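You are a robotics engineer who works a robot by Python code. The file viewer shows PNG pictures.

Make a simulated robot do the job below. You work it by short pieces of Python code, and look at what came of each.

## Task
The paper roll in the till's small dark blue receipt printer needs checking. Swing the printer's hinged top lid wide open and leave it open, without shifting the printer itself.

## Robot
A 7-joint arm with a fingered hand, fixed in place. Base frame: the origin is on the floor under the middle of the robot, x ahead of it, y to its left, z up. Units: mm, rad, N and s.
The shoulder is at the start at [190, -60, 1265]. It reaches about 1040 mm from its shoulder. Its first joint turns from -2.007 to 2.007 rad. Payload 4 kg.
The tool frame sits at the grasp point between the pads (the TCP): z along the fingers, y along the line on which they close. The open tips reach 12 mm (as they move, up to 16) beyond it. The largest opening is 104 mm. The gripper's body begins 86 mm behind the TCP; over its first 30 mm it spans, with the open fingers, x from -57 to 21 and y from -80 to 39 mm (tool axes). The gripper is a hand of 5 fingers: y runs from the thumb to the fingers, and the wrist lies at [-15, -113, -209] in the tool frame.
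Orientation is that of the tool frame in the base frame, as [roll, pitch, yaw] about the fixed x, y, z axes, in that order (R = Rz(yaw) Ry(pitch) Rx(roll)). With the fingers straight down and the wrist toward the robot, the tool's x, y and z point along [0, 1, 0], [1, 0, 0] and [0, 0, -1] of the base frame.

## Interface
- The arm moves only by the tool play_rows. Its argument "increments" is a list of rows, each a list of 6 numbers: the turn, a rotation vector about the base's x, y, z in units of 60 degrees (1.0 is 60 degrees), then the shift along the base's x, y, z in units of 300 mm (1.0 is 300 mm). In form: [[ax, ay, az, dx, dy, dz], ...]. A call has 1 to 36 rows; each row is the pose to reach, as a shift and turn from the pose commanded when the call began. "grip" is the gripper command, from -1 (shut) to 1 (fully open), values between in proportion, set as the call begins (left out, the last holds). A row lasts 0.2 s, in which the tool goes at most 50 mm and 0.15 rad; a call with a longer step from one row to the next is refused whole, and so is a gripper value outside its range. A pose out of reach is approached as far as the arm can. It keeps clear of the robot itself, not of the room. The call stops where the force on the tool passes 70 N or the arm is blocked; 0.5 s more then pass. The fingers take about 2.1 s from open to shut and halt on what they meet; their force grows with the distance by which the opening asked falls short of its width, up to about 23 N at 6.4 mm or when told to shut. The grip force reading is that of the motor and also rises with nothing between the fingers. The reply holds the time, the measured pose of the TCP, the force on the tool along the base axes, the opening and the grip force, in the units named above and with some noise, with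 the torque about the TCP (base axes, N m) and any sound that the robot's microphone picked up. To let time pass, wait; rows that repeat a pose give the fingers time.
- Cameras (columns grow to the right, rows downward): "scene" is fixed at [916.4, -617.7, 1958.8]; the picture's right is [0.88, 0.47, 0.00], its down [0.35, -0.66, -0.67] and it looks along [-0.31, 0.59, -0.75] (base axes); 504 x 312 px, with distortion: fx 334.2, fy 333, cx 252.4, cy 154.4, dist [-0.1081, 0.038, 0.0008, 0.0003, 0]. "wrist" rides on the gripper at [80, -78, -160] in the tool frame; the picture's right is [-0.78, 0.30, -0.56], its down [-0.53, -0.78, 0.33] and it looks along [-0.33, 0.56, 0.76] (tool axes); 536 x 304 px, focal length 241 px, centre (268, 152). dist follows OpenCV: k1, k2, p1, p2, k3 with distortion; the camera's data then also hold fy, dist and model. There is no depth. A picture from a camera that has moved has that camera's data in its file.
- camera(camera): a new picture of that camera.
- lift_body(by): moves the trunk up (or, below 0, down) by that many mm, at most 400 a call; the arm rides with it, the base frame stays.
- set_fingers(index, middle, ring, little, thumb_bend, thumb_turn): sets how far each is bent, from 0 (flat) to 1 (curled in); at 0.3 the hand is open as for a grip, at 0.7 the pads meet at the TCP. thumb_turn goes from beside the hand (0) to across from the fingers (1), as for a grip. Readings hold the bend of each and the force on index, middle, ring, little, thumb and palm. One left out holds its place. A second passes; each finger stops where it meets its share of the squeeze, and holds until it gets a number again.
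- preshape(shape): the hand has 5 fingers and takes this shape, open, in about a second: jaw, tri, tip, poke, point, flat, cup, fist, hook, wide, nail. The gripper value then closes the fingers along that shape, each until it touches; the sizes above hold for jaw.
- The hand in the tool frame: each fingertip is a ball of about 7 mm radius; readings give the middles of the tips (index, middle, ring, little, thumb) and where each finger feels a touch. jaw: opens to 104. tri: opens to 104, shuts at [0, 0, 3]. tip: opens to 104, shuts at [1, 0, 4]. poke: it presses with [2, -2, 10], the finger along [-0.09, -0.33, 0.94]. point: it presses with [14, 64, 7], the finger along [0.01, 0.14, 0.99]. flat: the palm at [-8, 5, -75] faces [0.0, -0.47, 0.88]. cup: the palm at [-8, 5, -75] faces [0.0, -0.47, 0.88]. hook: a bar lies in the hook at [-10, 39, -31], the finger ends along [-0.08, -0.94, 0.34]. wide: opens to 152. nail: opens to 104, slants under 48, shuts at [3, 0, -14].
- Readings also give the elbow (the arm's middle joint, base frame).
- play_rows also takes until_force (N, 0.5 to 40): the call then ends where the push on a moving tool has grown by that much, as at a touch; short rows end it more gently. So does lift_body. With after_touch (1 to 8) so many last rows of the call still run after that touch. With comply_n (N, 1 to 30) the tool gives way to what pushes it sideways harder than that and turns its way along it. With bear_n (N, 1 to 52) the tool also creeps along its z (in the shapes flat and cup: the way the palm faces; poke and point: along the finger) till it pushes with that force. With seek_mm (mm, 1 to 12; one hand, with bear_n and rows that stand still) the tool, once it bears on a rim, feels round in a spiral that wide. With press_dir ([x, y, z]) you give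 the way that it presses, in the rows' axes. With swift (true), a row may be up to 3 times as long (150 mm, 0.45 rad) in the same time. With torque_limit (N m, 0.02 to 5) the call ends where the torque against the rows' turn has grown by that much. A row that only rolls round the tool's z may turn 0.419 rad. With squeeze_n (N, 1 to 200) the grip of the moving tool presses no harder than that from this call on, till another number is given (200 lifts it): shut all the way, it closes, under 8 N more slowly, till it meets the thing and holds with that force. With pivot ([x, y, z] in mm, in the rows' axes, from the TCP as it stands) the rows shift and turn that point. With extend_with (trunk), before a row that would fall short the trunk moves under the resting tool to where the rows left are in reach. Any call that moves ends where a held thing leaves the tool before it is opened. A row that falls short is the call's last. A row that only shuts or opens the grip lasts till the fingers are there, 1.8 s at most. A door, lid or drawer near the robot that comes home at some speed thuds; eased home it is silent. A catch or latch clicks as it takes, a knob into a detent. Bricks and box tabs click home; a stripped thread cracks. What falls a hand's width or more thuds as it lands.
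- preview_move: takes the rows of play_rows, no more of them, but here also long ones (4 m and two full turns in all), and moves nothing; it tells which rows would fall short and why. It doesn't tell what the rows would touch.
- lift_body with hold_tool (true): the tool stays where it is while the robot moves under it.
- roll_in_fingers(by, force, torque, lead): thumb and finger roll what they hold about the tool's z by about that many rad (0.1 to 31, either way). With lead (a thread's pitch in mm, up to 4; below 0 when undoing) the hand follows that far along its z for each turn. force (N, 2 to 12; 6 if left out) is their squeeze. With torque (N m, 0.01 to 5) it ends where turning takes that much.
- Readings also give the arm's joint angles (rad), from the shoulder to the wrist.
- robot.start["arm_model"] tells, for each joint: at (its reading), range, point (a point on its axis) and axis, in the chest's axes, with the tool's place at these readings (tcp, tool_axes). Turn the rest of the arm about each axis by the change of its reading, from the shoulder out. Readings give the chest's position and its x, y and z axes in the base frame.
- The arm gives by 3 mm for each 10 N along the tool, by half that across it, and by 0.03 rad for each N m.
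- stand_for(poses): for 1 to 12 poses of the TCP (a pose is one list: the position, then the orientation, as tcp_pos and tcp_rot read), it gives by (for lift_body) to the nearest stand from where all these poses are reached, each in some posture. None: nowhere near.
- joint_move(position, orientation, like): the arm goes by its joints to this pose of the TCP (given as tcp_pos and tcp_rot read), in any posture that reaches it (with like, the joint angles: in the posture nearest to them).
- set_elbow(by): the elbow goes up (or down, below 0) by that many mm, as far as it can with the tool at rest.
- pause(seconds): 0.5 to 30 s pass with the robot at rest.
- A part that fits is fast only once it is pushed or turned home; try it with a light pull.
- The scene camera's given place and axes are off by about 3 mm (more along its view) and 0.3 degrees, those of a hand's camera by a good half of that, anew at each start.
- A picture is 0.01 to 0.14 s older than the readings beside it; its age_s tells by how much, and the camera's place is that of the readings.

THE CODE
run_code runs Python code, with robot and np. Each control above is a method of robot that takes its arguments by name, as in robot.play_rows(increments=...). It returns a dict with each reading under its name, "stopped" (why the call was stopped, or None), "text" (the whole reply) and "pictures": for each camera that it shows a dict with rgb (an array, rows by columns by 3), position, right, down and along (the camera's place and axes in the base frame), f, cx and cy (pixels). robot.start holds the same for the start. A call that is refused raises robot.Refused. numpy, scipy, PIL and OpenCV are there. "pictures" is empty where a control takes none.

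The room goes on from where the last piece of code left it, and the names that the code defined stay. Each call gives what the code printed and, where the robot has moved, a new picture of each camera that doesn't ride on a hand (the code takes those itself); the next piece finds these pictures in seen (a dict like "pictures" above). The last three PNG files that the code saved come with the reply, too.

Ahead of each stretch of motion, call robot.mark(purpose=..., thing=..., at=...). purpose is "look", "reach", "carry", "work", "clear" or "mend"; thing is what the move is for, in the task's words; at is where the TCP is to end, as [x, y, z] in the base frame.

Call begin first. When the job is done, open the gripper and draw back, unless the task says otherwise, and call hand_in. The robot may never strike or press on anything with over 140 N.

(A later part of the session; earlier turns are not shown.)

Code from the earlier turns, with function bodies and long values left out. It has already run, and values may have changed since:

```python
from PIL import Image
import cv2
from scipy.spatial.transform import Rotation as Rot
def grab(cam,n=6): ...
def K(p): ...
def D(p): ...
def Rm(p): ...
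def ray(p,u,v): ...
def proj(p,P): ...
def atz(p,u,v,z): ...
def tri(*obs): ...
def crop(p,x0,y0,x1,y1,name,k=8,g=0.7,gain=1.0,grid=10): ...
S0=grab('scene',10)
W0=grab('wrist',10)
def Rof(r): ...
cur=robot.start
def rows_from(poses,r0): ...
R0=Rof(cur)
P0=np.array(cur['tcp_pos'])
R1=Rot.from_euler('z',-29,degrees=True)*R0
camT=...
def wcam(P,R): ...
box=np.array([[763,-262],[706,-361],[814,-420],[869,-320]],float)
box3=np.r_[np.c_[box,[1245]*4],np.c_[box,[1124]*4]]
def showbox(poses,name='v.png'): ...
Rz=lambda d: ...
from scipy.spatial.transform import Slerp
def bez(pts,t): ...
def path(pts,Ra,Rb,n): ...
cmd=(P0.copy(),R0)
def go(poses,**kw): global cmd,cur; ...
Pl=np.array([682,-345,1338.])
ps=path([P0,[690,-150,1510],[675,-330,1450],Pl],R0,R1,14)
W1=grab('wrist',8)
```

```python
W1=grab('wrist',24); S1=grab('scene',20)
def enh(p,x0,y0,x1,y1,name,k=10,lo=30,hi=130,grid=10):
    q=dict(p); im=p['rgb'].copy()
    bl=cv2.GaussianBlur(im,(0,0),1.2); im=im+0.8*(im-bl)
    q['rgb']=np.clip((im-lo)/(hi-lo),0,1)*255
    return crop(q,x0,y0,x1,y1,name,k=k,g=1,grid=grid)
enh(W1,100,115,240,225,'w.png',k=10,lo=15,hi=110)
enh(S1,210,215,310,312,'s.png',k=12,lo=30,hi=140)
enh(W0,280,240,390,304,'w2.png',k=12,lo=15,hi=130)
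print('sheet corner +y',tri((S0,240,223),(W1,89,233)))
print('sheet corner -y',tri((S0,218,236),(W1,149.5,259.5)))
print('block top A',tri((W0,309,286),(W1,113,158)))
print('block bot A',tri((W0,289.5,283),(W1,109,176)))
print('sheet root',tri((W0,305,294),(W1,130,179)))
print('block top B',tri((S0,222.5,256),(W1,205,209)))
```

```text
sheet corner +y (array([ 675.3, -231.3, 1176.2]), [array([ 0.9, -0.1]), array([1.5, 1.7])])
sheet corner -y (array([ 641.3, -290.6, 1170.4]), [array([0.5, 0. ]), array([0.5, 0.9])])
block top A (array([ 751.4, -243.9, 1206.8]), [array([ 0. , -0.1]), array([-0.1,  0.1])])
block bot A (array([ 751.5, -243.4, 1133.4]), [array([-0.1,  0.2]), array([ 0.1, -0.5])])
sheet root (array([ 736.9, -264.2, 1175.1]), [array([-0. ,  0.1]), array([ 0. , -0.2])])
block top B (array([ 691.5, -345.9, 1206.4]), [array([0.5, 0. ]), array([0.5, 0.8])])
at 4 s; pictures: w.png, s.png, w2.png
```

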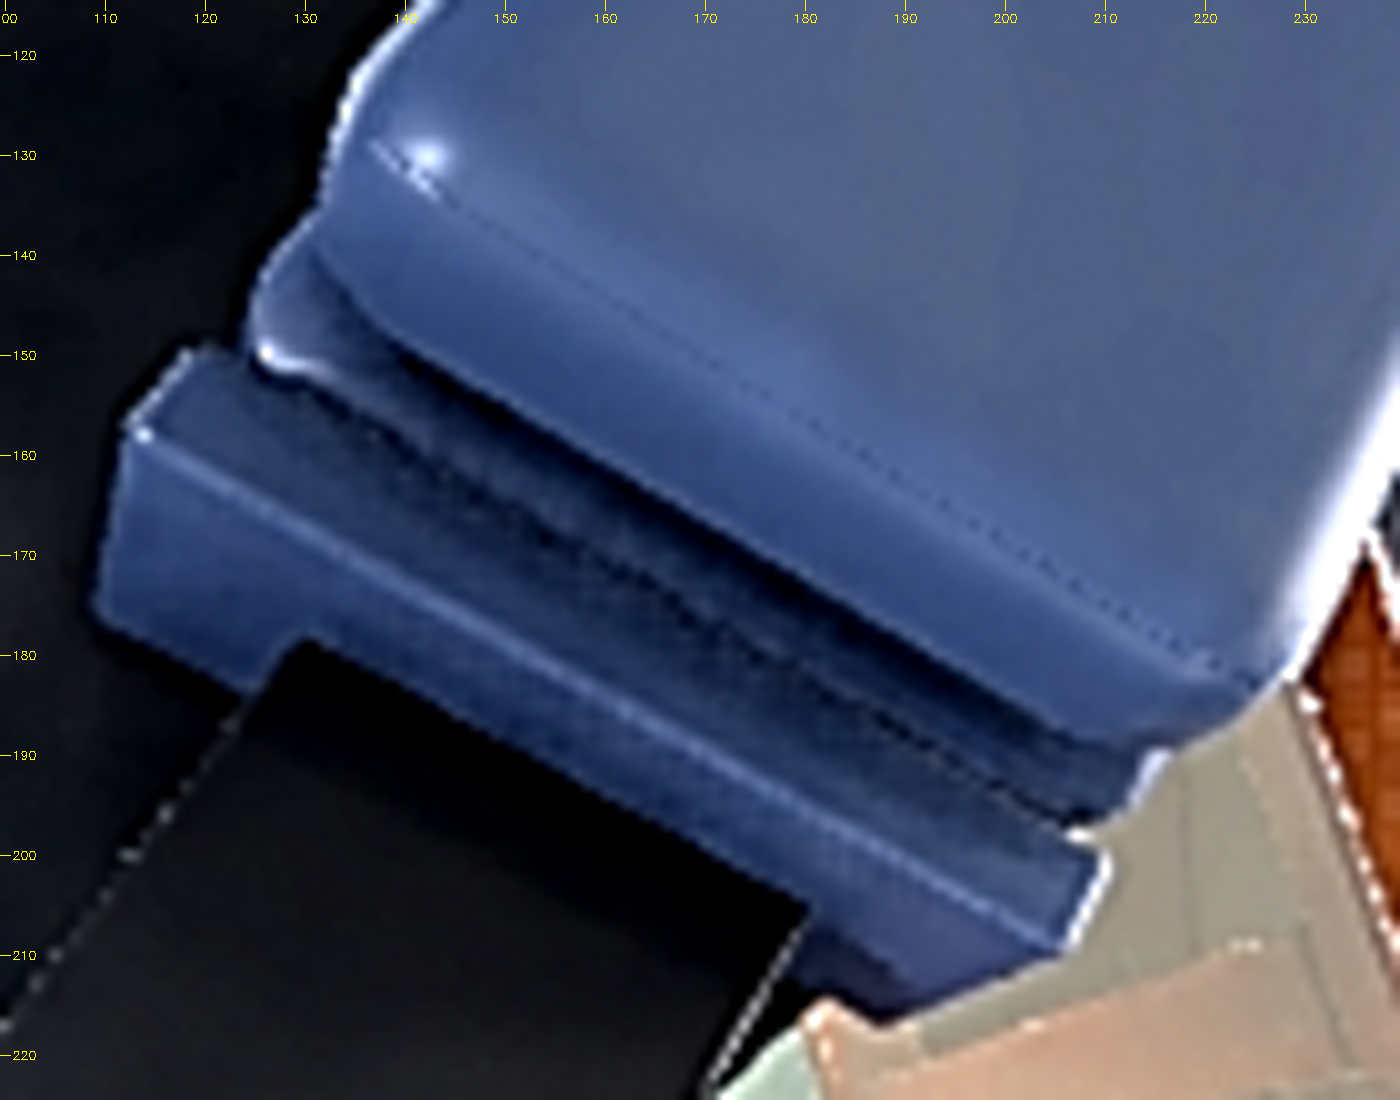

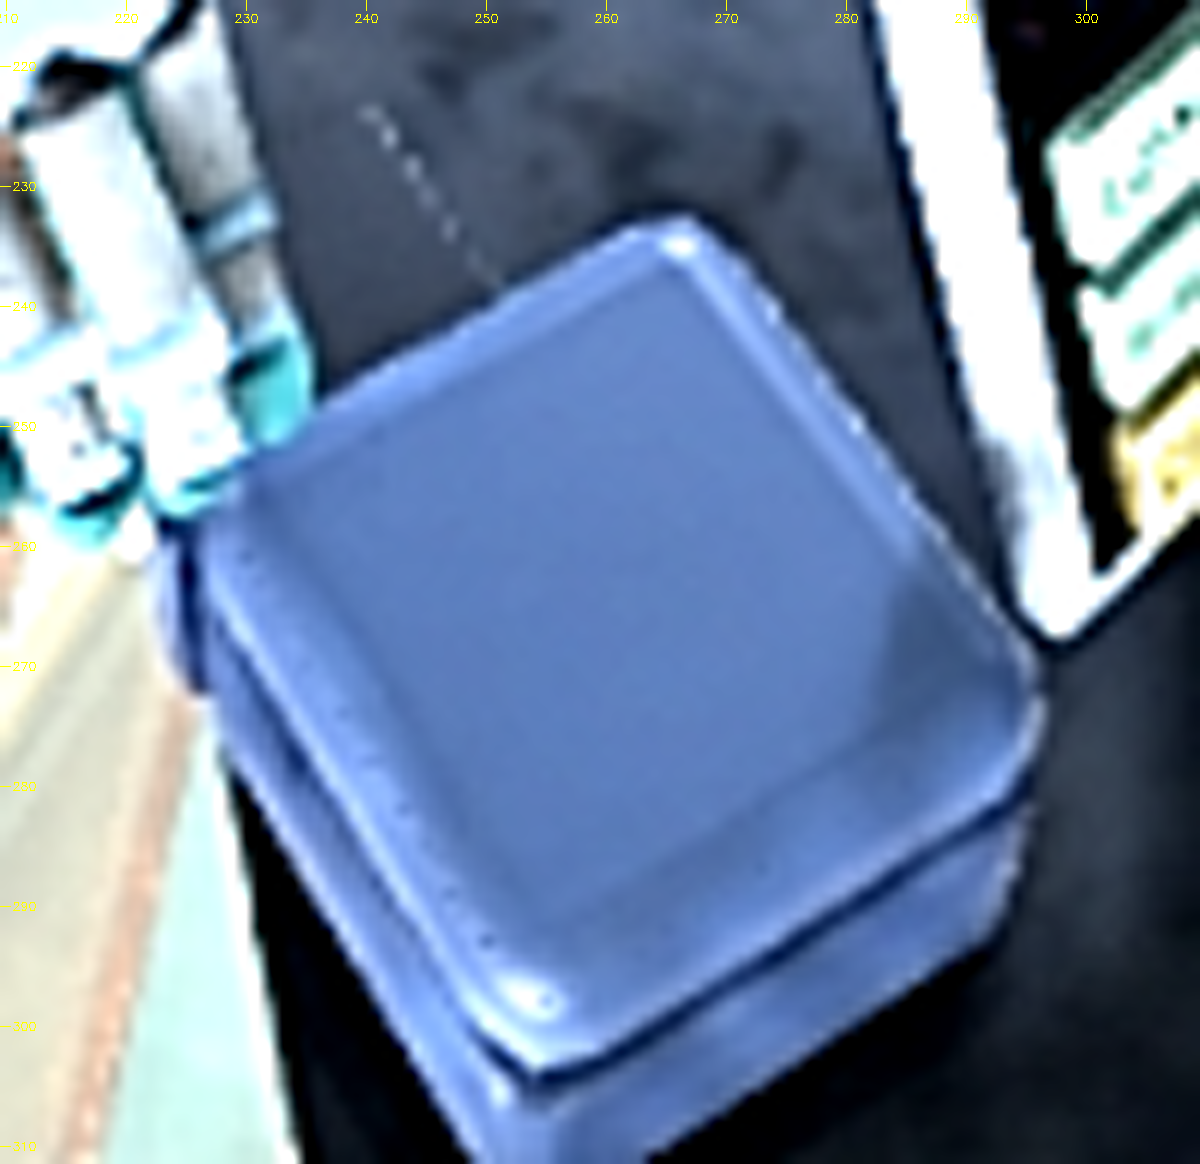

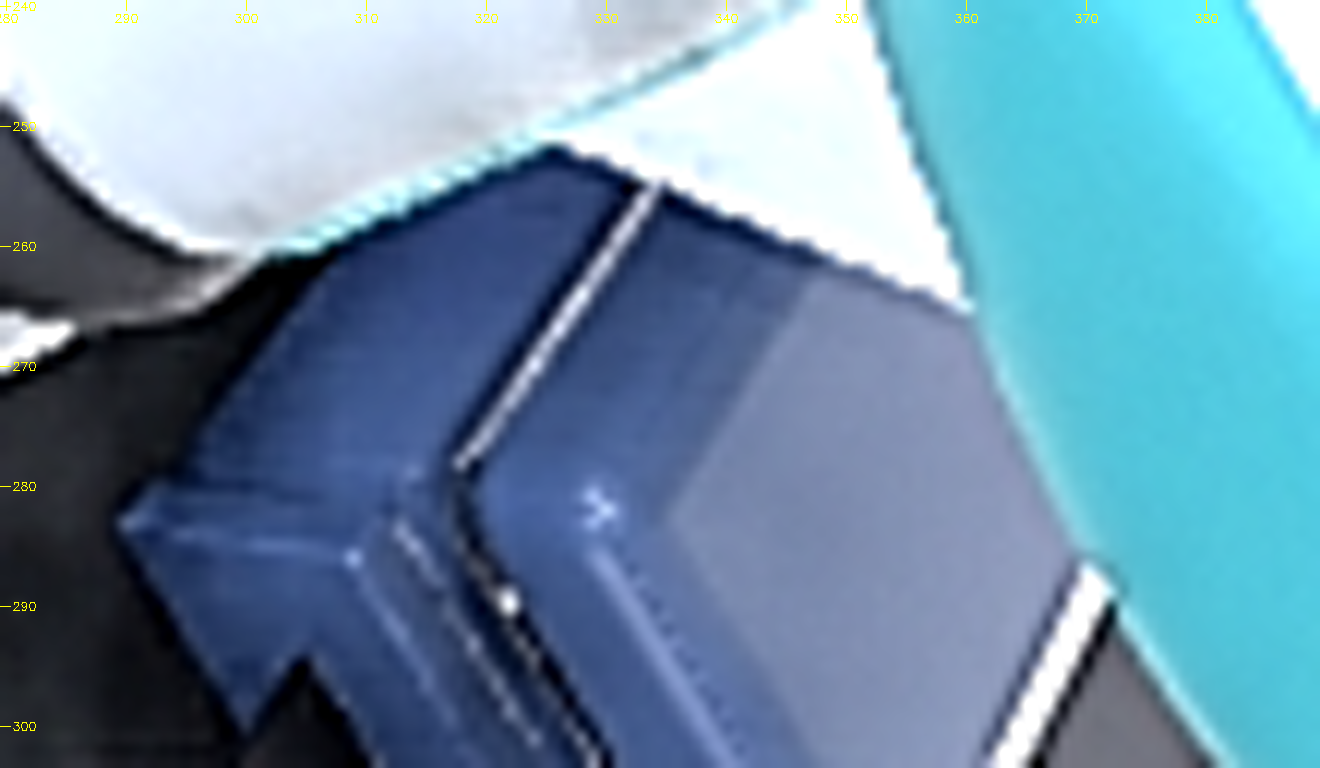

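```python
from scipy.optimize import least_squares
from scipy.spatial import ConvexHull
O=np.array([721.5,-295,0.]); yaw=np.radians(-30.4)
def axes(y): return np.array([np.cos(y),np.sin(y),0]),np.array([-np.sin(y),np.cos(y),0])
U,V=axes(yaw); Z=np.array([0,0,1.])
def W(u,v,z): return O+u*U+v*V+z*Z
def loc(P): d=np.array(P)-O; return np.array([d@U,d@V,d[2]]).round(1)
def lidpts(x):
    u0,u1,v0,v1,z0,z1,r,dy=x; Uu,Vv=axes(yaw+dy); pts=[]
    for (cu,cv,a0) in ((u1-r,v1-r,0),(u0+r,v1-r,90),(u0+r,v0+r,180),(u1-r,v0+r,270)):
        for a in np.radians(np.linspace(a0,a0+90,10)):
            for e in np.radians(np.linspace(0,90,8)):
                pts.append(O+(cu+r*np.cos(e)*np.cos(a))*Uu+(cv+r*np.cos(e)*np.sin(a))*Vv+(z1-r+r*np.sin(e))*Z)
            pts.append(O+(cu+r*np.cos(a))*Uu+(cv+r*np.sin(a))*Vv+z0*Z)
    return np.array(pts)
obs=[(W1,[(135,121.5),(150,104.5),(165,88),(180,71.5),(192,64.7),(205,71),(225,86),(245,101.5),(256,111),(258.7,117),(252,135),(240,160),(230,180),(222,187),(200,185.5),(180,174),(160,162),(143,151),(133,142),(132,131)]),
     (S0,[(240,246),(250,240),(260,234),(265.5,232.3),(272,236.5),(280,247),(290,261),(296,270),(295,280),(285,286.5),(270,295.5),(256,304),(249,299),(240,286),(230,270)]),
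     (W0,[(318.5,279),(326,268),(333,257),(322.5,290),(329,302)])]
def res(x):
    P=lidpts(x); out=[]
    for p,pts in obs:
        h=ConvexHull(proj(p,P)); out+=list((np.array(pts)@h.equations[:,:2].T+h.equations[:,2]).max(1))
    return np.array(out)
f=least_squares(res,[15,140,-58,58,1218,1248,12,0],x_scale=[1,1,1,1,1,1,1,.01],diff_step=None)
print(f.x.round(2),f.fun.round(1))
for z in (1207,1212,1217,1222): print(z,'ledge edge',loc(atz(W1,170,174.5,z)),'lid bottom',loc(atz(W1,170,167.5,z)),'W0',loc(atz(W0,318,293,z)),loc(atz(W0,326,296,z)))
print('screen',loc([795,-257,1372]),loc([858,-275,1177]),'sheet',loc([675,-231,1176]),loc([641,-290,1170]))
def Rh(phi,yw=-30.4): return Rz(yw)*Rot.from_euler('y',-phi,degrees=True)*Rot.from_matrix(np.array([[0,1,0],[1,0,0],[0,0,-1.]]).T)
th=np.array([-0.2,-58.8,1.8])
def tcp_for(tip,R): return np.array(tip)-R.apply(th)
for phi in (50,60,70):
    R=Rh(phi); ps=[(tcp_for(W(*t),R),R) for t in [(-25,-15,1235),(8,-15,1224),(45,-15,1300),(150,-15,1335)]]
    print(phi,robot.preview_move(increments=rows_from(ps,cmd))['text'])
```

```text
[  17.64  143.05  -59.86   60.54 1220.46 1262.53   17.96   -0.  ] [ 0.6  0.4  0.4  0.5  0.6 -0.   0.4  0.4 -0.1 -0.3 -1.  -0.8 -0.7  0.4
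 -0.4 -0.  -0.1 -0.9 -0.7  0.4  0.2  0.7  1.2  0.3 -1.7 -1.4 -1.5 -1.3
 -0.1 -0.5 -0.8  0.8  0.4  1.4  1.7  0.8 -0.5  0.1  0.3  0.9]
1207 ledge edge [ 1.590e+01 -1.000e-01  1.207e+03] lid bottom [  23.4    4.4 1207. ] W0 [  10.8   29.8 1207. ] [  25.9    7.5 1207. ]
1212 ledge edge [1.410e+01 2.000e-01 1.212e+03] lid bottom [  21.5    4.6 1212. ] W0 [   7.6   33.5 1212. ] [  22.5   11.4 1212. ]
1217 ledge edge [1.230e+01 5.000e-01 1.217e+03] lid bottom [  19.6    4.8 1217. ] W0 [   4.3   37.1 1217. ] [  19.    15.3 1217. ]
1222 ledge edge [1.060e+01 7.000e-01 1.222e+03] lid bottom [  17.7    5.  1222. ] W0 [1.100e+00 4.080e+01 1.222e+03] [  15.6   19.2 1222. ]
screen [  44.2   70.  1372. ] [ 107.6   86.3 1177. ] sheet [ -72.5   31.7 1176. ] [ -72.   -36.4 1170. ]
50 every row is in reach
fingertips at the last pose, as now bent (base frame): [[911.0, -414.0, 1425.0], [903.0, -430.0, 1425.0], [892.0, -443.0, 1428.0], [871.0, -448.0, 1438.0], [842.0, -381.0, 1336.0]]
60 every row is in reach
fingertips at the last pose, as now bent (base frame): [[896.0, -406.0, 1437.0], [889.0, -421.0, 1437.0], [877.0, -434.0, 1439.0], [855.0, -438.0, 1447.0], [842.0, -381.0, 1336.0]]
70 every row is in reach
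fingertips at the last pose, as now bent (base frame): [[880.0, -397.0, 1446.0], [873.0, -412.0, 1446.0], [861.0, -425.0, 1448.0], [837.0, -428.0, 1452.0], [842.0, -381.0, 1336.0]]
at 4 s; pictures: scene
```

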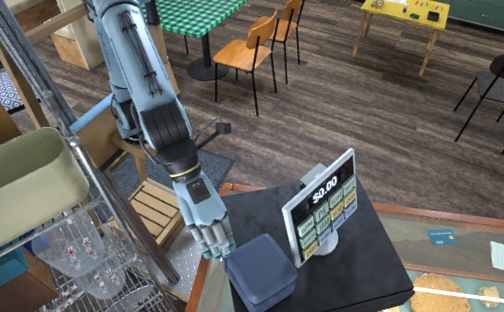

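```python
R2=Rh(60); Ppre=tcp_for(W(-14,-15,1232),R2)
ps=path([cmd[0],(cmd[0]+Ppre)/2+np.array([-12,7,5]),Ppre],cmd[1],R2,11)
for p,R in ps: print(loc(p+R.apply(th)),loc(p+R.apply([-11,58,4])),loc(p+R.apply([80,-78,-160])))
robot.mark(purpose='reach',thing="receipt printer's lid",at=list(Ppre))
go(ps)
W2=grab('wrist',12); S2=grab('scene',6)
crop(W2,0,0,536,304,'w.png',k=3,grid=20,g=0.8)
enh(W2,100,170,300,304,'w2.png',k=7,lo=10,hi=170)
```

```text
[ -67.6  -61.4 1329.8] [  49.4  -69.5 1334.3] [ -97.9   17.7 1490.4]
[ -66.9  -57.  1320.9] [  49.3  -65.3 1334.9] [-110.    22.1 1478.6]
[ -64.9  -51.8 1310.2] [  49.3  -60.4 1335.5] [-123.1   27.3 1463. ]
[ -61.5  -46.1 1298.4] [  49.3  -55.  1335.9] [-135.8   32.9 1444. ]
[ -56.4  -40.4 1286. ] [  49.2  -49.6 1336.2] [-146.9   38.8 1422.1]
[ -49.9  -34.7 1273.8] [  49.   -44.3 1336.2] [-155.7   44.5 1398.3]
[ -42.3  -29.4 1262.4] [  48.7  -39.3 1335.8] [-161.7   50.  1373.8]
[ -34.2  -24.7 1252.1] [  48.1  -34.9 1335.1] [-164.9   54.9 1349.9]
[ -26.3  -20.6 1243.5] [  47.5  -31.1 1334.1] [-165.8   59.2 1328.1]
[ -19.4  -17.3 1236.8] [  46.8  -28.  1333. ] [-165.1   62.7 1309.8]
[ -14.  -15. 1232.] [  46.3  -25.8 1332.1] [-163.7   65.2 1296.3]
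time: 6.8
tcp_pos: [725.4, -313.7, 1285.7]
tcp_rot: [2.097, 0.001, 1.035]
contact_force: [-0.5, 0.1, -0.7]
torque: [0.03, -0.02, -0.01]
grip_width: 104.1
grip_force: 0.0
shape: jaw
bend: [0.3, 0.3, 0.3, 0.3, 0.3, 0.97]
finger forces: [0.0, 0.1, 0.0, 0.0, 0.1, 0.0]
fingertips: [[5.6, 58.0, 3.0], [-10.9, 58.4, 4.0], [-27.2, 58.5, 0.5], [-43.1, 57.3, -19.1], [-0.2, -58.8, 1.8]]
joint angles: [0.698, 0.417, 0.314, 2.44, 0.113, -1.407, -0.162]
elbow: [354.8, -182.0, 1639.9]
joints allow a turn about the tool's z of: [5.76, -2.967]
trunk travel left (down, up): [-800.0, 110.0]
chest position: [191.1, -1.5, 1264.6]
chest axes: [[1.0, 0.0, -0.0014], [0.0, 1.0, 0.0015], [0.0014, -0.0015, 1.0]]
at 7 s; pictures: scene, w.png, w2.png
```

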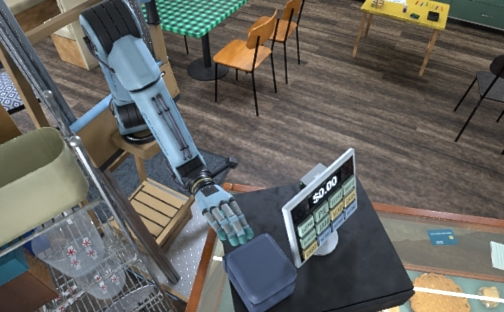

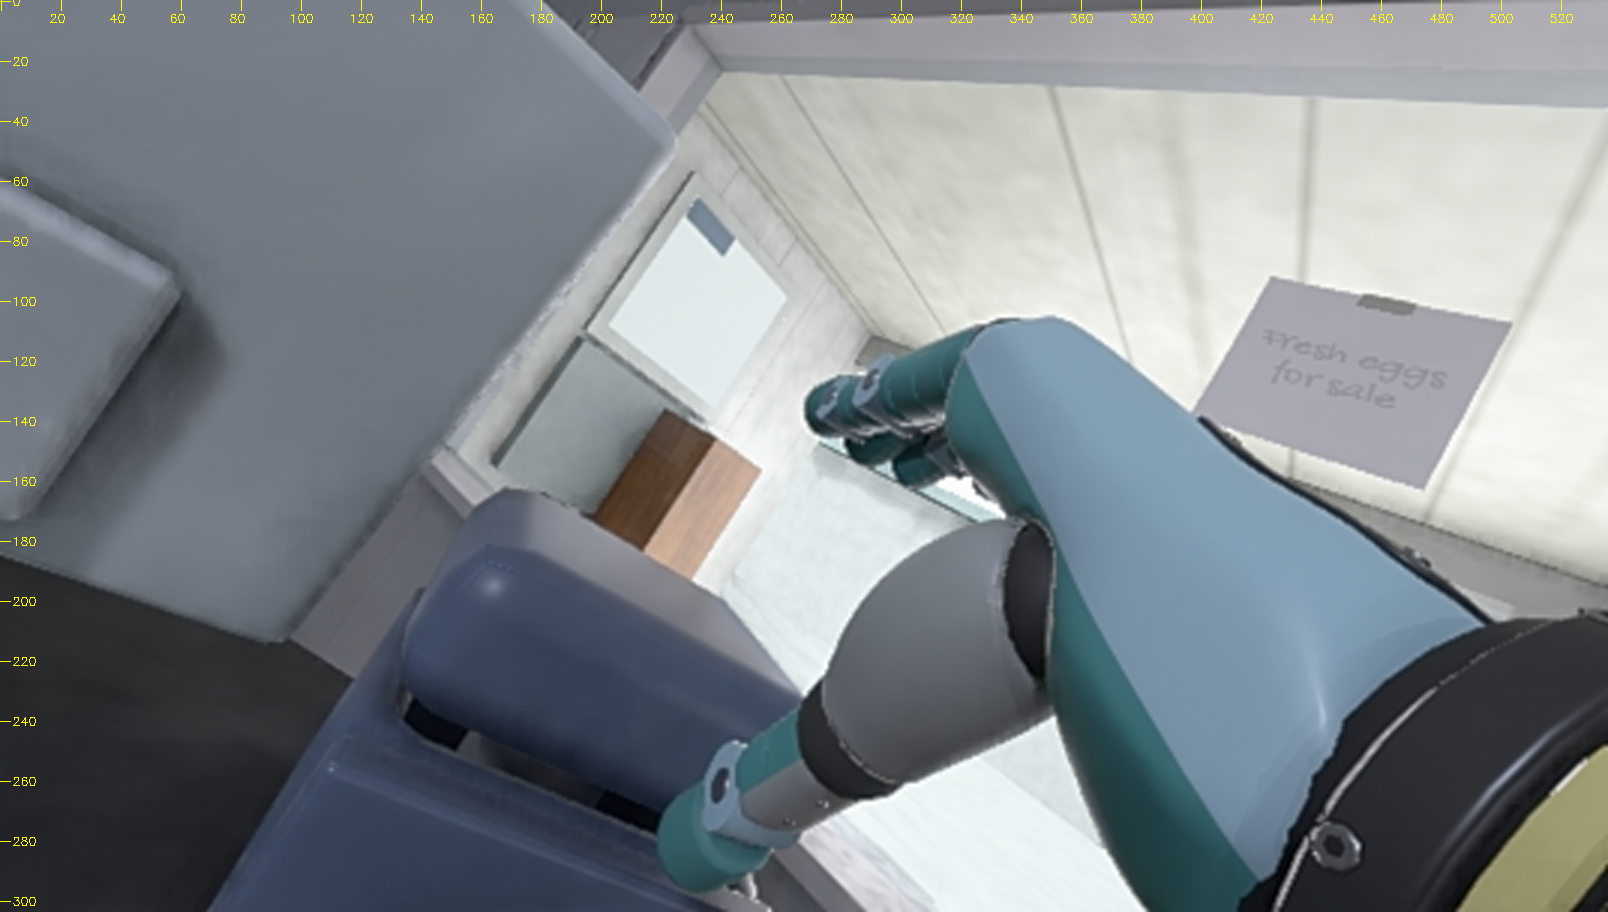

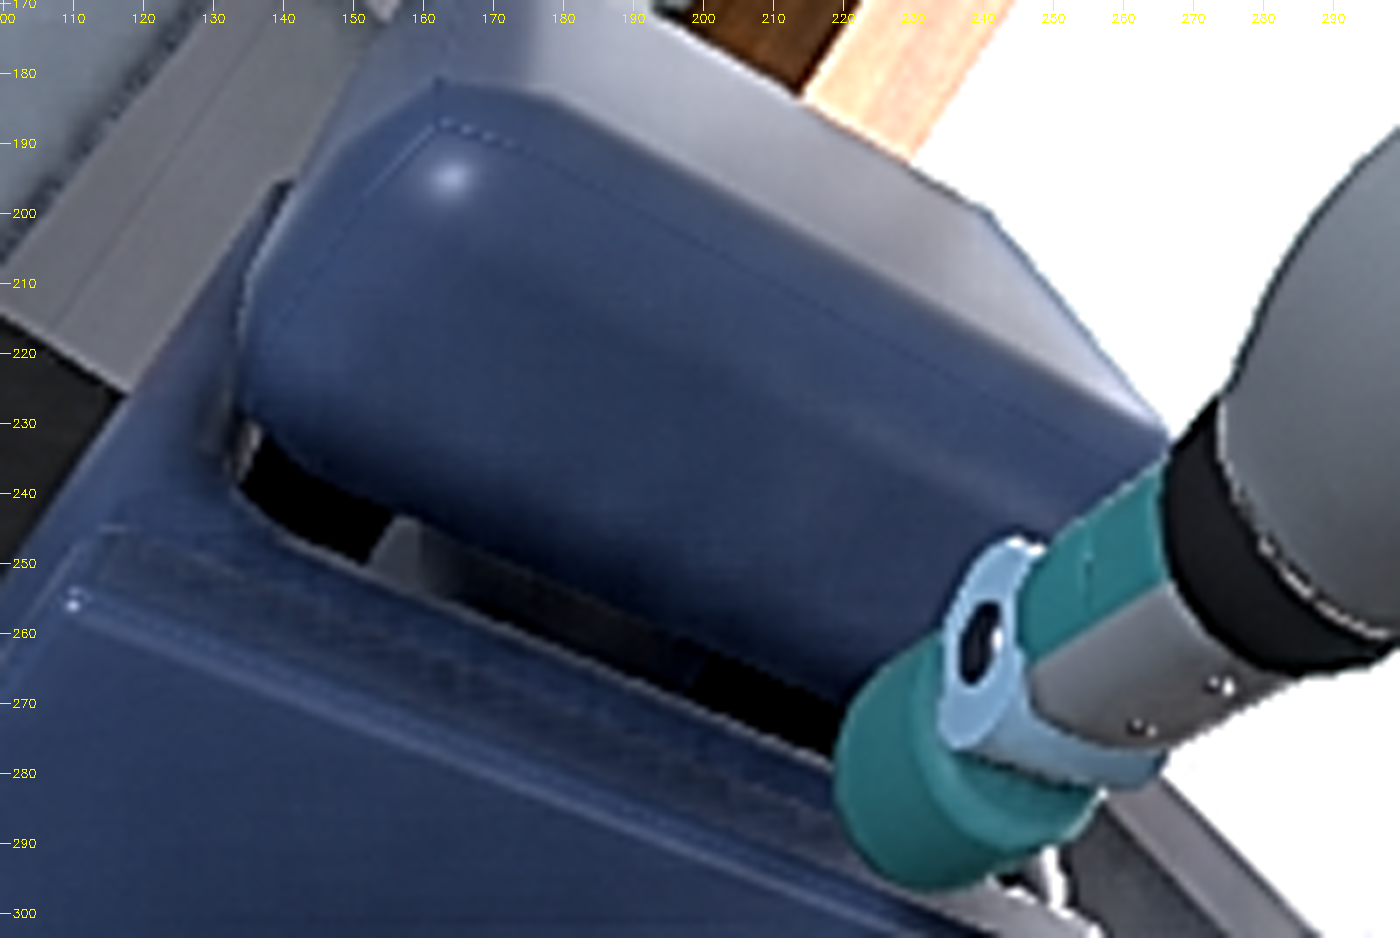

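```python
np.set_printoptions(suppress=True,precision=1)
print('block top A',[loc(tri((W2,110,255.5),o)[0]) for o in ((W1,113.5,158),(W0,309,286))],tri((W2,110,255.5),(W1,113.5,158))[1])
def line(p,u,v):
    a=loc(p['position']); d=ray(p,u,v); return a[[0,2]],np.array([d@U,d[2]])
L={'W2 block edge':(W2,170,281),'W2 block/body':(W2,170,268),'W2 rim':(W2,170,258),'W2 lid low':(W2,180,254.5),'W2 lid top front':(W2,220,206),'W2 lid far':(W2,215,184),
   'W1 block edge':(W1,160,183.5),'W1 block/body':(W1,160,170.5),'W1 lid low':(W1,170,167.5),'W1 lid far':(W1,225,86),'S far':(S0,245,243),'S lid low back':(S0,275,292.5),'S rim back':(S0,275,294.5)}
im=np.full((900,1500,3),255,np.uint8)
def px(u,z): return (int((u+20)*8),int((1280-z)*8))
for u in range(-20,170,10): cv2.line(im,px(u,1280),px(u,1160),(230,230,230),1); cv2.putText(im,str(u),px(u,1170),0,.5,(0,0,0),1)
for z in range(1170,1280,10): cv2.line(im,px(-20,z),px(170,z),(230,230,230),1); cv2.putText(im,str(z),px(-20,z),0,.5,(0,0,0),1)
rng=np.random.default_rng(1)
for i,(k,(p,u,v)) in enumerate(L.items()):
    a,d=line(p,u,v); c=tuple(int(x) for x in rng.integers(0,200,3))
    cv2.line(im,px(*a),px(*(a+d*1200)),c,1,cv2.LINE_AA); cv2.putText(im,k,(700,420+22*i),0,.6,c,2)
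tip=loc(np.array(cur['tcp_pos'])+Rof(cur).apply(th)); print('tip',tip)
cv2.circle(im,px(tip[0],tip[2]),56,(0,150,150),2)
Image.fromarray(im).save('x.png')
q=dict(W2); crop(q,110,170,280,304,'w.png',k=8,g=0.5,gain=1.6)
```

```text
block top A [array([  -0.3,   57.9, 1208.6]), array([   0.6,   57.9, 1206.9])] [array([-0.9, -0.7]), array([0.5, 0.5])]
tip [ -15.2  -14.3 1234. ]
at 7 s; pictures: x.png, w.png
```

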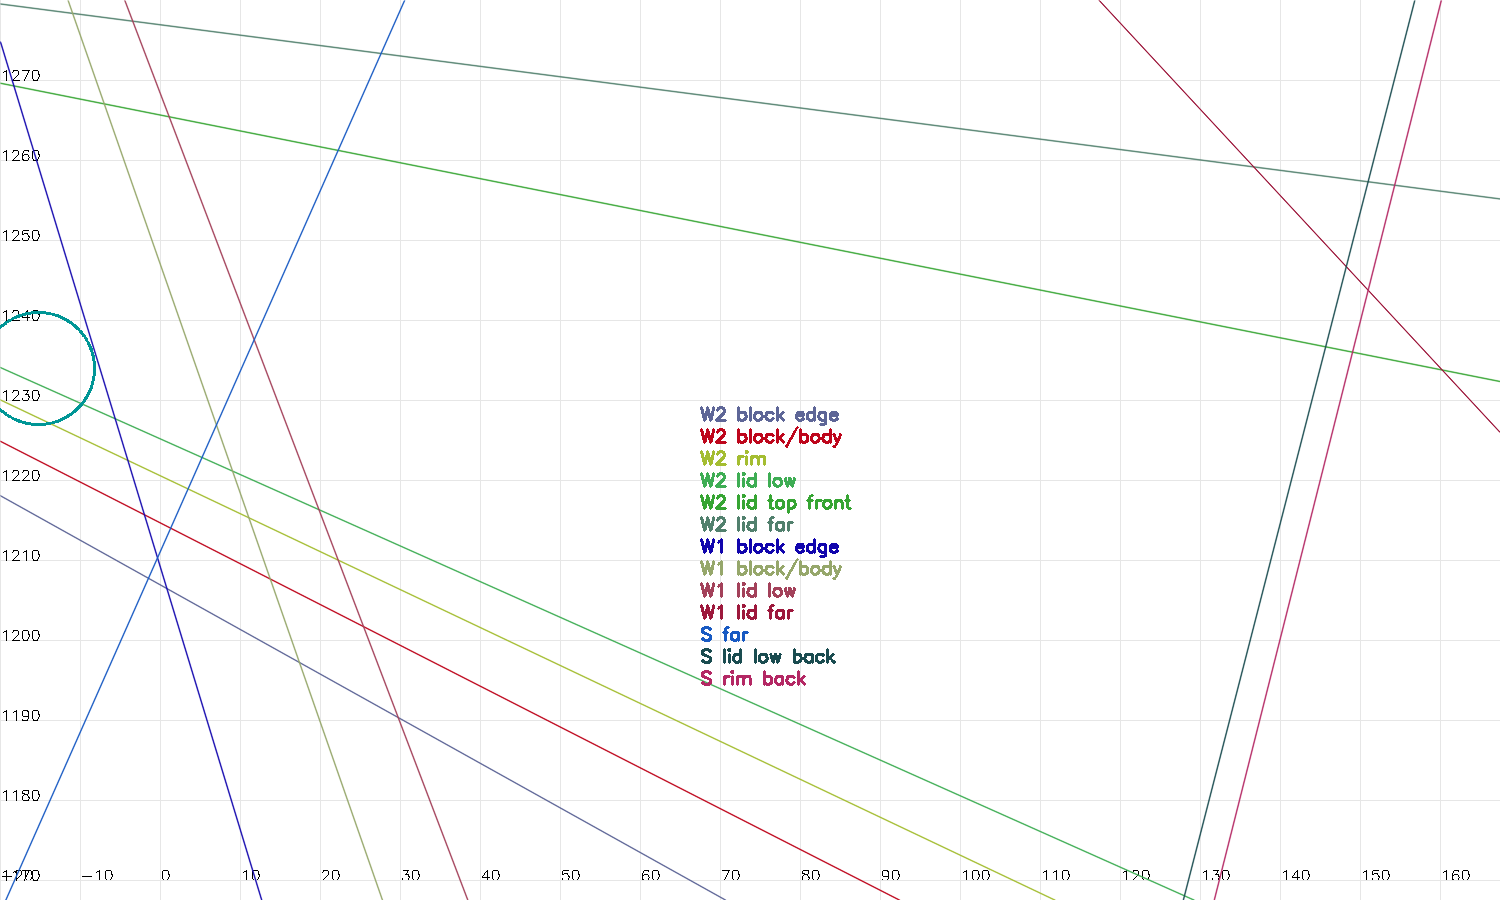

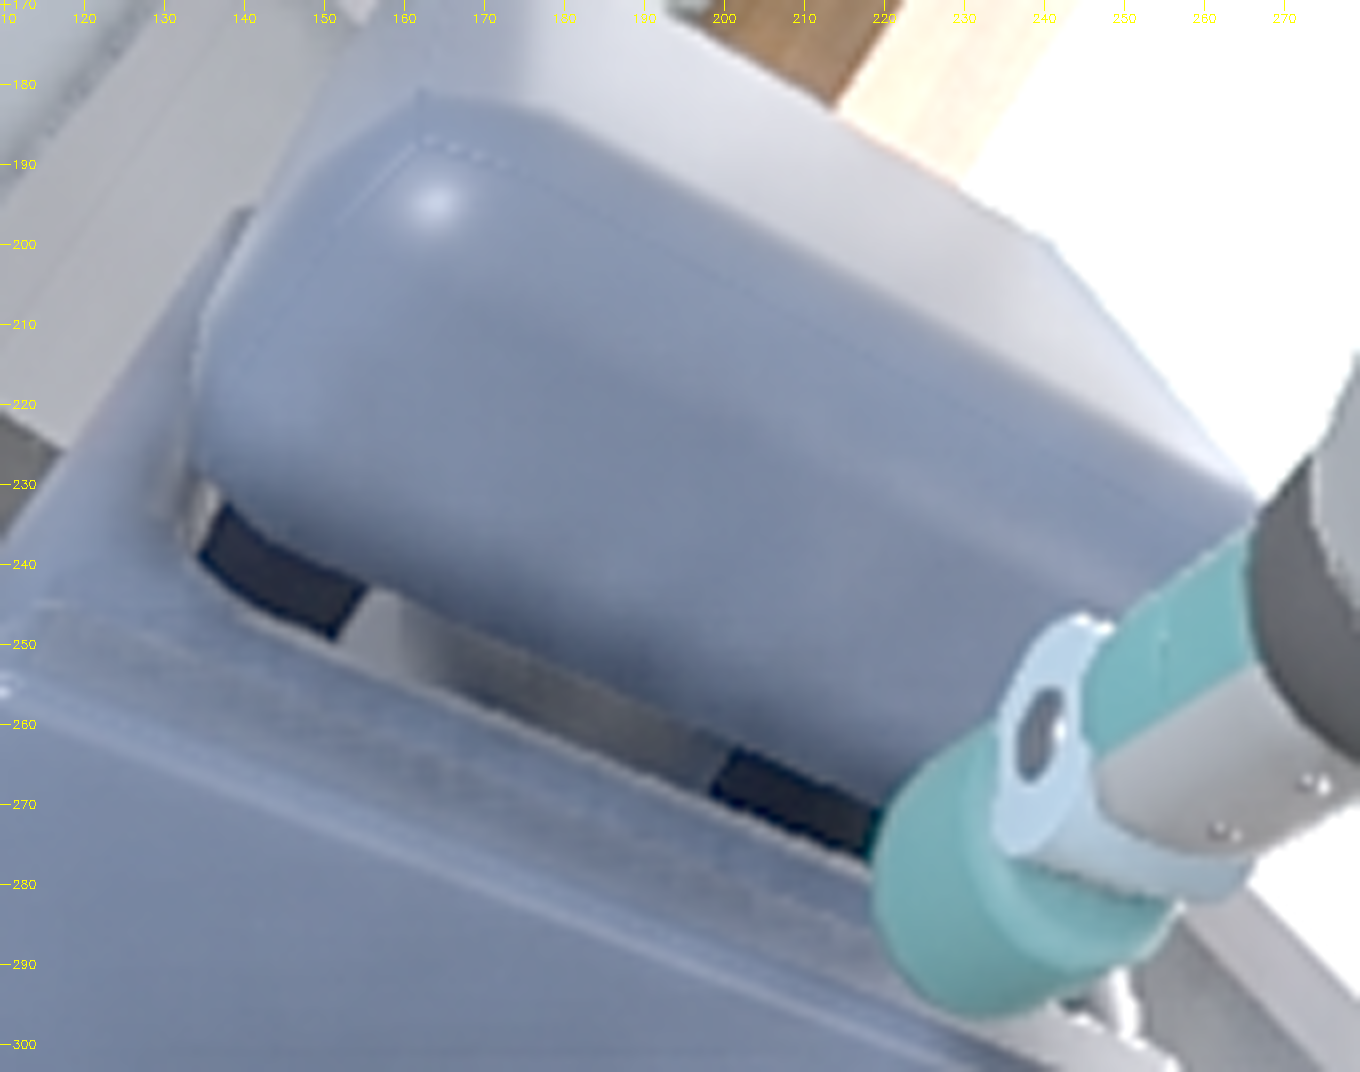

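```python
def T(u,z,v=-15,R=None):
    R=R2 if R is None else R
    return (tcp_for(W(u,v,z),R),R)
def tipnow(r=None):
    r=r or cur
    return loc(np.array(r['tcp_pos'])+Rof(r).apply(r['fingertips'][4]))
ps=[T(-12,1228.5),T(-9,1224.5),T(-5.5,1221),T(-2,1219.5),T(1,1219)]+[T(u,1219) for u in np.arange(2.5,17,0.8)]
robot.mark(purpose='reach',thing="receipt printer's lid",at=list(T(9,1219)[0]))
go(ps,until_force=1.5)
print(tipnow())
W3=grab('wrist',6)
crop(W3,60,150,300,304,'w.png',k=6,g=0.6,gain=1.3)
```

```text
time: 8.9
tcp_pos: [737.9, -321.8, 1272.5]
tcp_rot: [2.098, 0.002, 1.032]
contact_force: [-0.4, 0.5, 0.0]
torque: [0.04, 0.06, -0.01]
grip_width: 103.8
grip_force: 0.1
shape: jaw
bend: [0.3, 0.3, 0.3, 0.3, 0.29, 0.97]
finger forces: [0.0, 0.0, 0.1, 0.0, 0.5, 0.1]
fingertips: [[5.6, 58.0, 3.0], [-10.9, 58.4, 4.0], [-27.2, 58.5, 0.5], [-43.1, 57.3, -19.1], [-0.2, -60.3, 0.9]]
touch: [-, -, -, -, [0.2, -68.2, 6.0]]
joint angles: [0.691, 0.469, 0.304, 2.402, 0.103, -1.419, -0.169]
elbow: [375.0, -195.7, 1625.9]
joints allow a turn about the tool's z of: [5.76, -5.934]
trunk travel left (down, up): [-800.0, 110.0]
chest position: [191.4, -1.8, 1264.2]
chest axes: [[1.0, 0.0, -0.0014], [0.0, 1.0, 0.0015], [0.0014, -0.0015, 1.0]]
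stopped in row 8: the force on the tool changed by as much as was asked; the commanded pose now lies on the row's line, as far along as the tool got
[  -1.9  -14.9 1219.9]
at 9 s; pictures: scene, w.png
```

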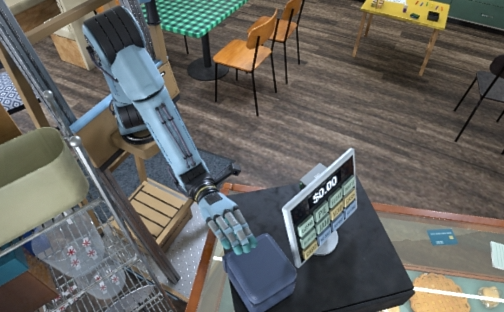

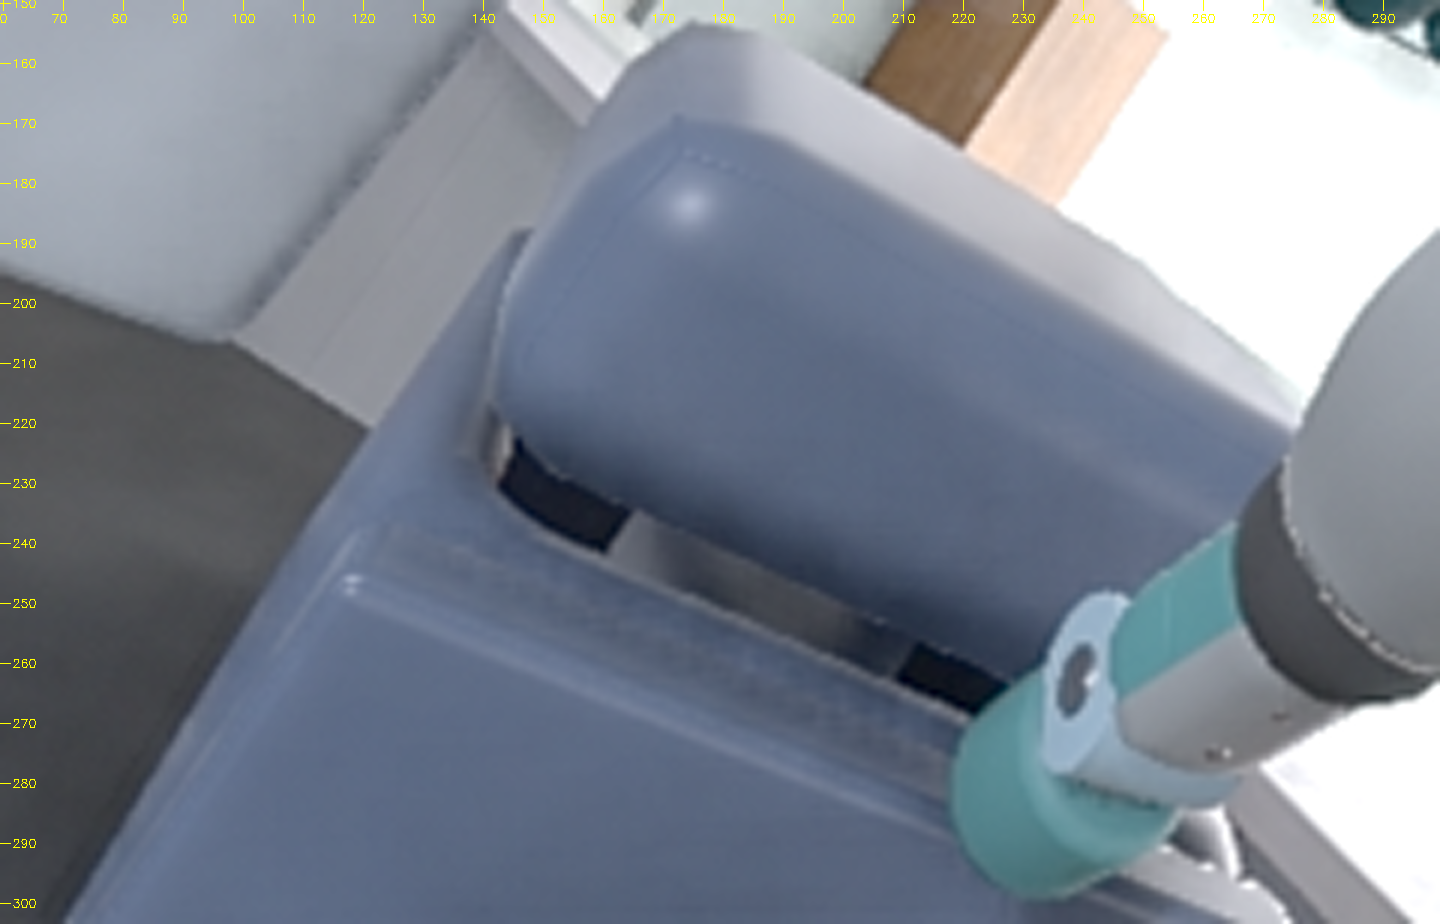

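```python
def rel(steps,**kw):
    # steps: (du,dz) from the pose commanded now
    global cur
    rows=[[0,0,0]+list((du*U+dz*Z)/300) for du,dz in steps]
    cur=robot.play_rows(increments=rows,**kw); rep(); return cur
def rep(r=None):
    r=r or cur
    F=np.array(r['contact_force']); R=Rof(r)
    print('t',r['time'],'tip',tipnow(r),'nominal',loc(np.array(r['tcp_pos'])+R.apply(th)),'F uvz',np.array([F@U,F@V,F[2]]),'ff',r['finger forces'],r['fingertips'][4],'stop',r['stopped'])
    t=r.get('touch')
    if t is not None:
        for i,x in enumerate(t):
            if isinstance(x,(list,tuple,np.ndarray)): print(' touch',i,loc(np.array(r['tcp_pos'])+R.apply(x)),'rel tip',np.array([R.apply(np.array(x)-r['fingertips'][4])@a for a in (U,V,Z)]))
    for l in r['text'].split('\n'):
        if 'sound' in l or 'heard' in l or 'click' in l: print(l)
rep()
rel([(0.5,2),(1.5,3)]+[(u,3) for u in np.arange(2.5,15,0.8)],until_force=1.5)
W3=grab('wrist',6)
crop(W3,60,150,300,304,'w.png',k=6,g=0.6,gain=1.3)
```

```text
t 8.9 tip [  -1.9  -14.9 1219.9] nominal [  -0.3  -14.9 1220.8] F uvz [-0.6  0.2  0. ] ff [0.0, 0.0, 0.1, 0.0, 0.5, 0.1] [-0.2, -60.3, 0.9] stop stopped in row 8: the force on the tool changed by as much as was asked; the commanded pose now lies on the row's line, as far along as the tool got
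 touch 4 [  -1.4  -14.5 1210.5] rel tip [ 0.4  0.4 -9.4]
t 10.0 tip [  -0.7  -12.9 1220.2] nominal [  -0.3  -13.1 1221.7] F uvz [0.7 0.2 0. ] ff [0.0, 0.0, 0.0, 0.0, 0.0, 0.0] [0.0, -60.3, 2.2] stop stopped in row 3: the force on the tool changed by as much as was asked; the commanded pose now lies on the row's line, as far along as the tool got
at 10 s; pictures: scene, w.png
```

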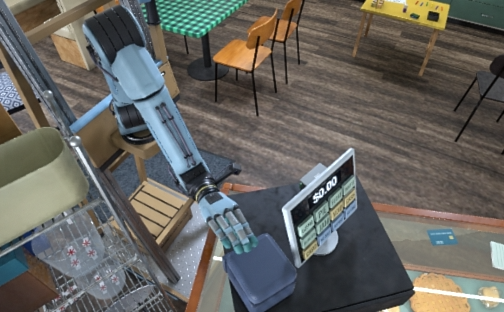

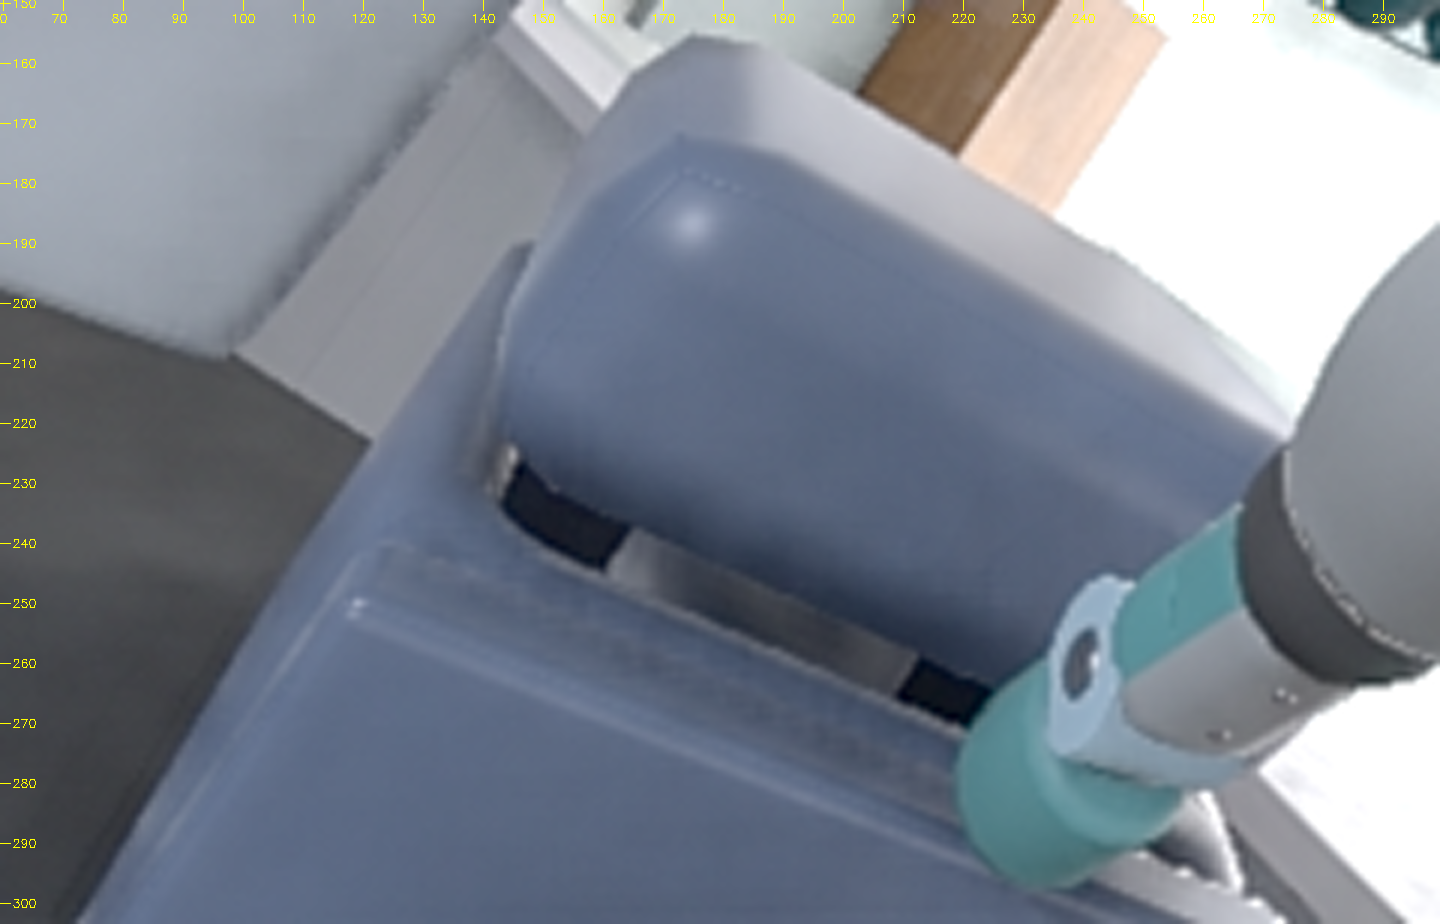

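```python
rel([(0.7,2),(2,3)]+[(u,3) for u in np.arange(3,14.5,0.9)],until_force=2.5)
W3=grab('wrist',6)
crop(W3,60,150,300,304,'w.png',k=6,g=0.6,gain=1.3)
```

```text
t 13.8 tip [   9.2  -12.  1224.4] nominal [  11.3  -11.8 1226.4] F uvz [-1.6 -0.4 -0.5] ff [0.0, 0.0, 0.0, 0.1, 1.7, 0.0] [-0.4, -61.5, 1.0] stop stopped in row 15: the force on the tool changed by as much as was asked; the commanded pose now lies on the row's line, as far along as the tool got
 touch 4 [  16.6  -11.9 1225.2] rel tip [7.4 0.1 0.8]
at 14 s; pictures: scene, w.png
```

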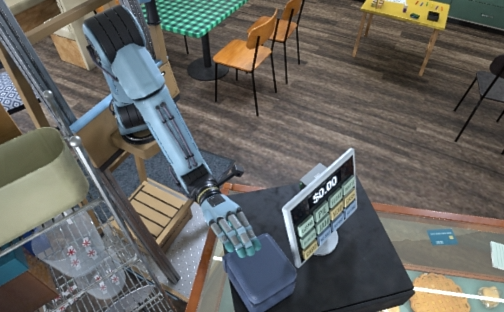

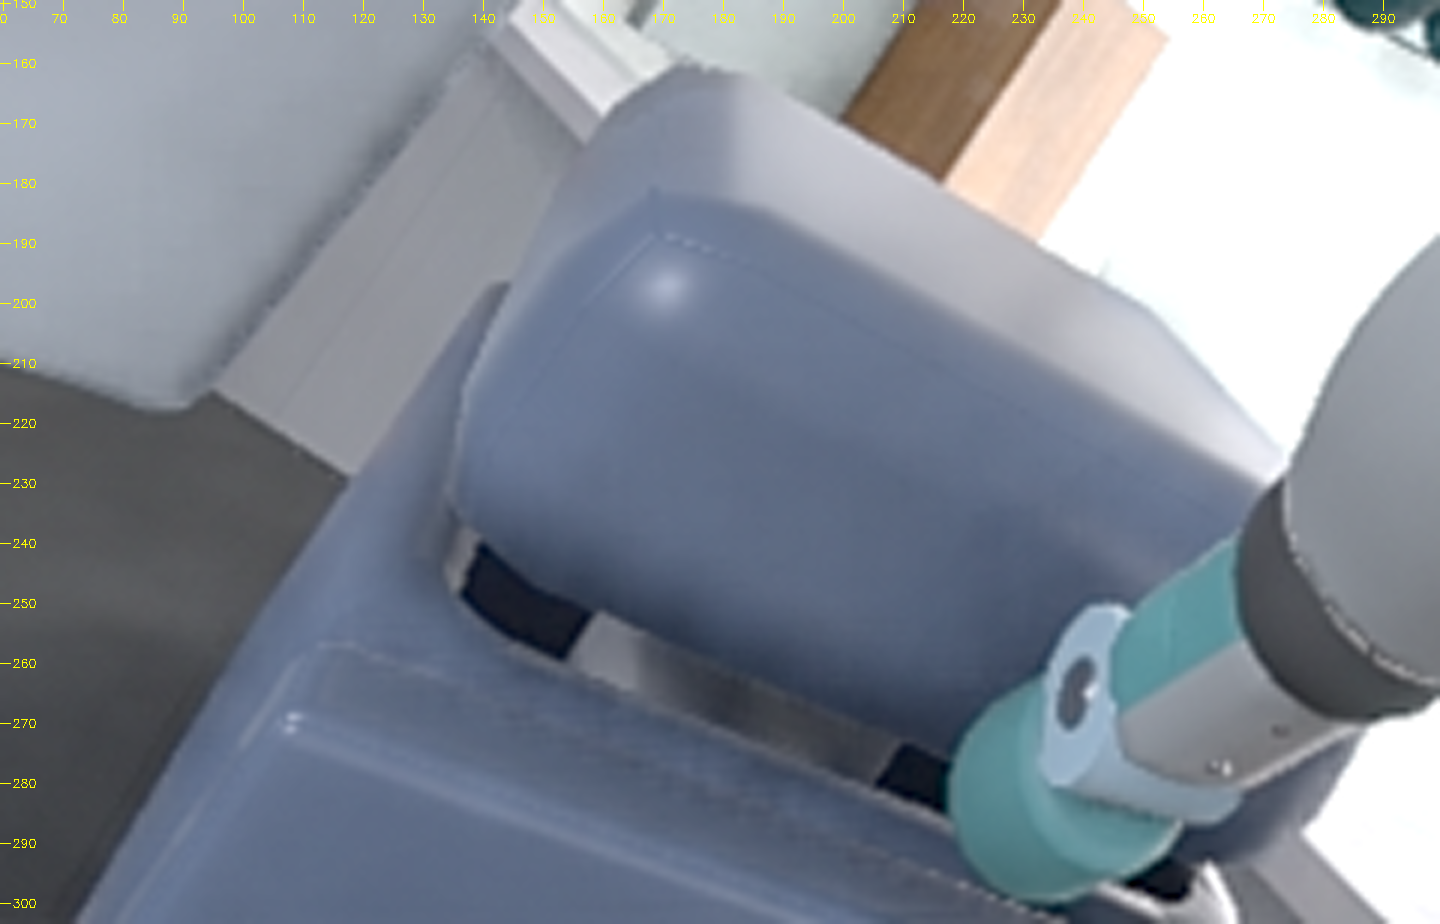

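```python
H=np.array([138,1214.])
def arc(p,ths,dr=0,H=H):
    d=np.array(p)-H; r=np.linalg.norm(d); a0=np.arctan2(d[1],-d[0]); out=[]
    drs=np.broadcast_to(dr,len(ths))
    for t,e in zip(ths,drs):
        a=a0+np.radians(t); out.append(H+(r+e)*np.array([-np.cos(a),np.sin(a)])-p)
    return out
p=tipnow()[[0,2]]
st=arc(p,[0.3,1,2.2,3.8,5.6,7.5,9.3,11,12],[-1,-1.5,-1.5,-1.5,-1.5,-1.5,-1.5,-1.5,-1.5])
robot.mark(purpose='work',thing="receipt printer's lid",at=list(np.array(cur['tcp_pos'])+st[-1][0]*U+st[-1][1]*Z))
rel(st,until_force=8)
W4=grab('wrist',6); S4=grab('scene',6)
crop(W4,60,130,320,304,'w.png',k=6,g=0.6,gain=1.3)
crop(S4,200,200,320,312,'s.png',k=8,g=0.7)
```

```text
t 16.2 tip [  16.8  -13.4 1254.6] nominal [  16.6  -13.8 1252.8] F uvz [-3.5  0.2  0. ] ff [0.2, 0.1, 0.0, 0.0, 3.8, 0.0] [0.2, -57.2, 1.1] stop None
 touch 4 [  22.6  -13.  1252.2] rel tip [ 5.8  0.4 -2.4]
at 17 s; pictures: scene, w.png, s.png
```

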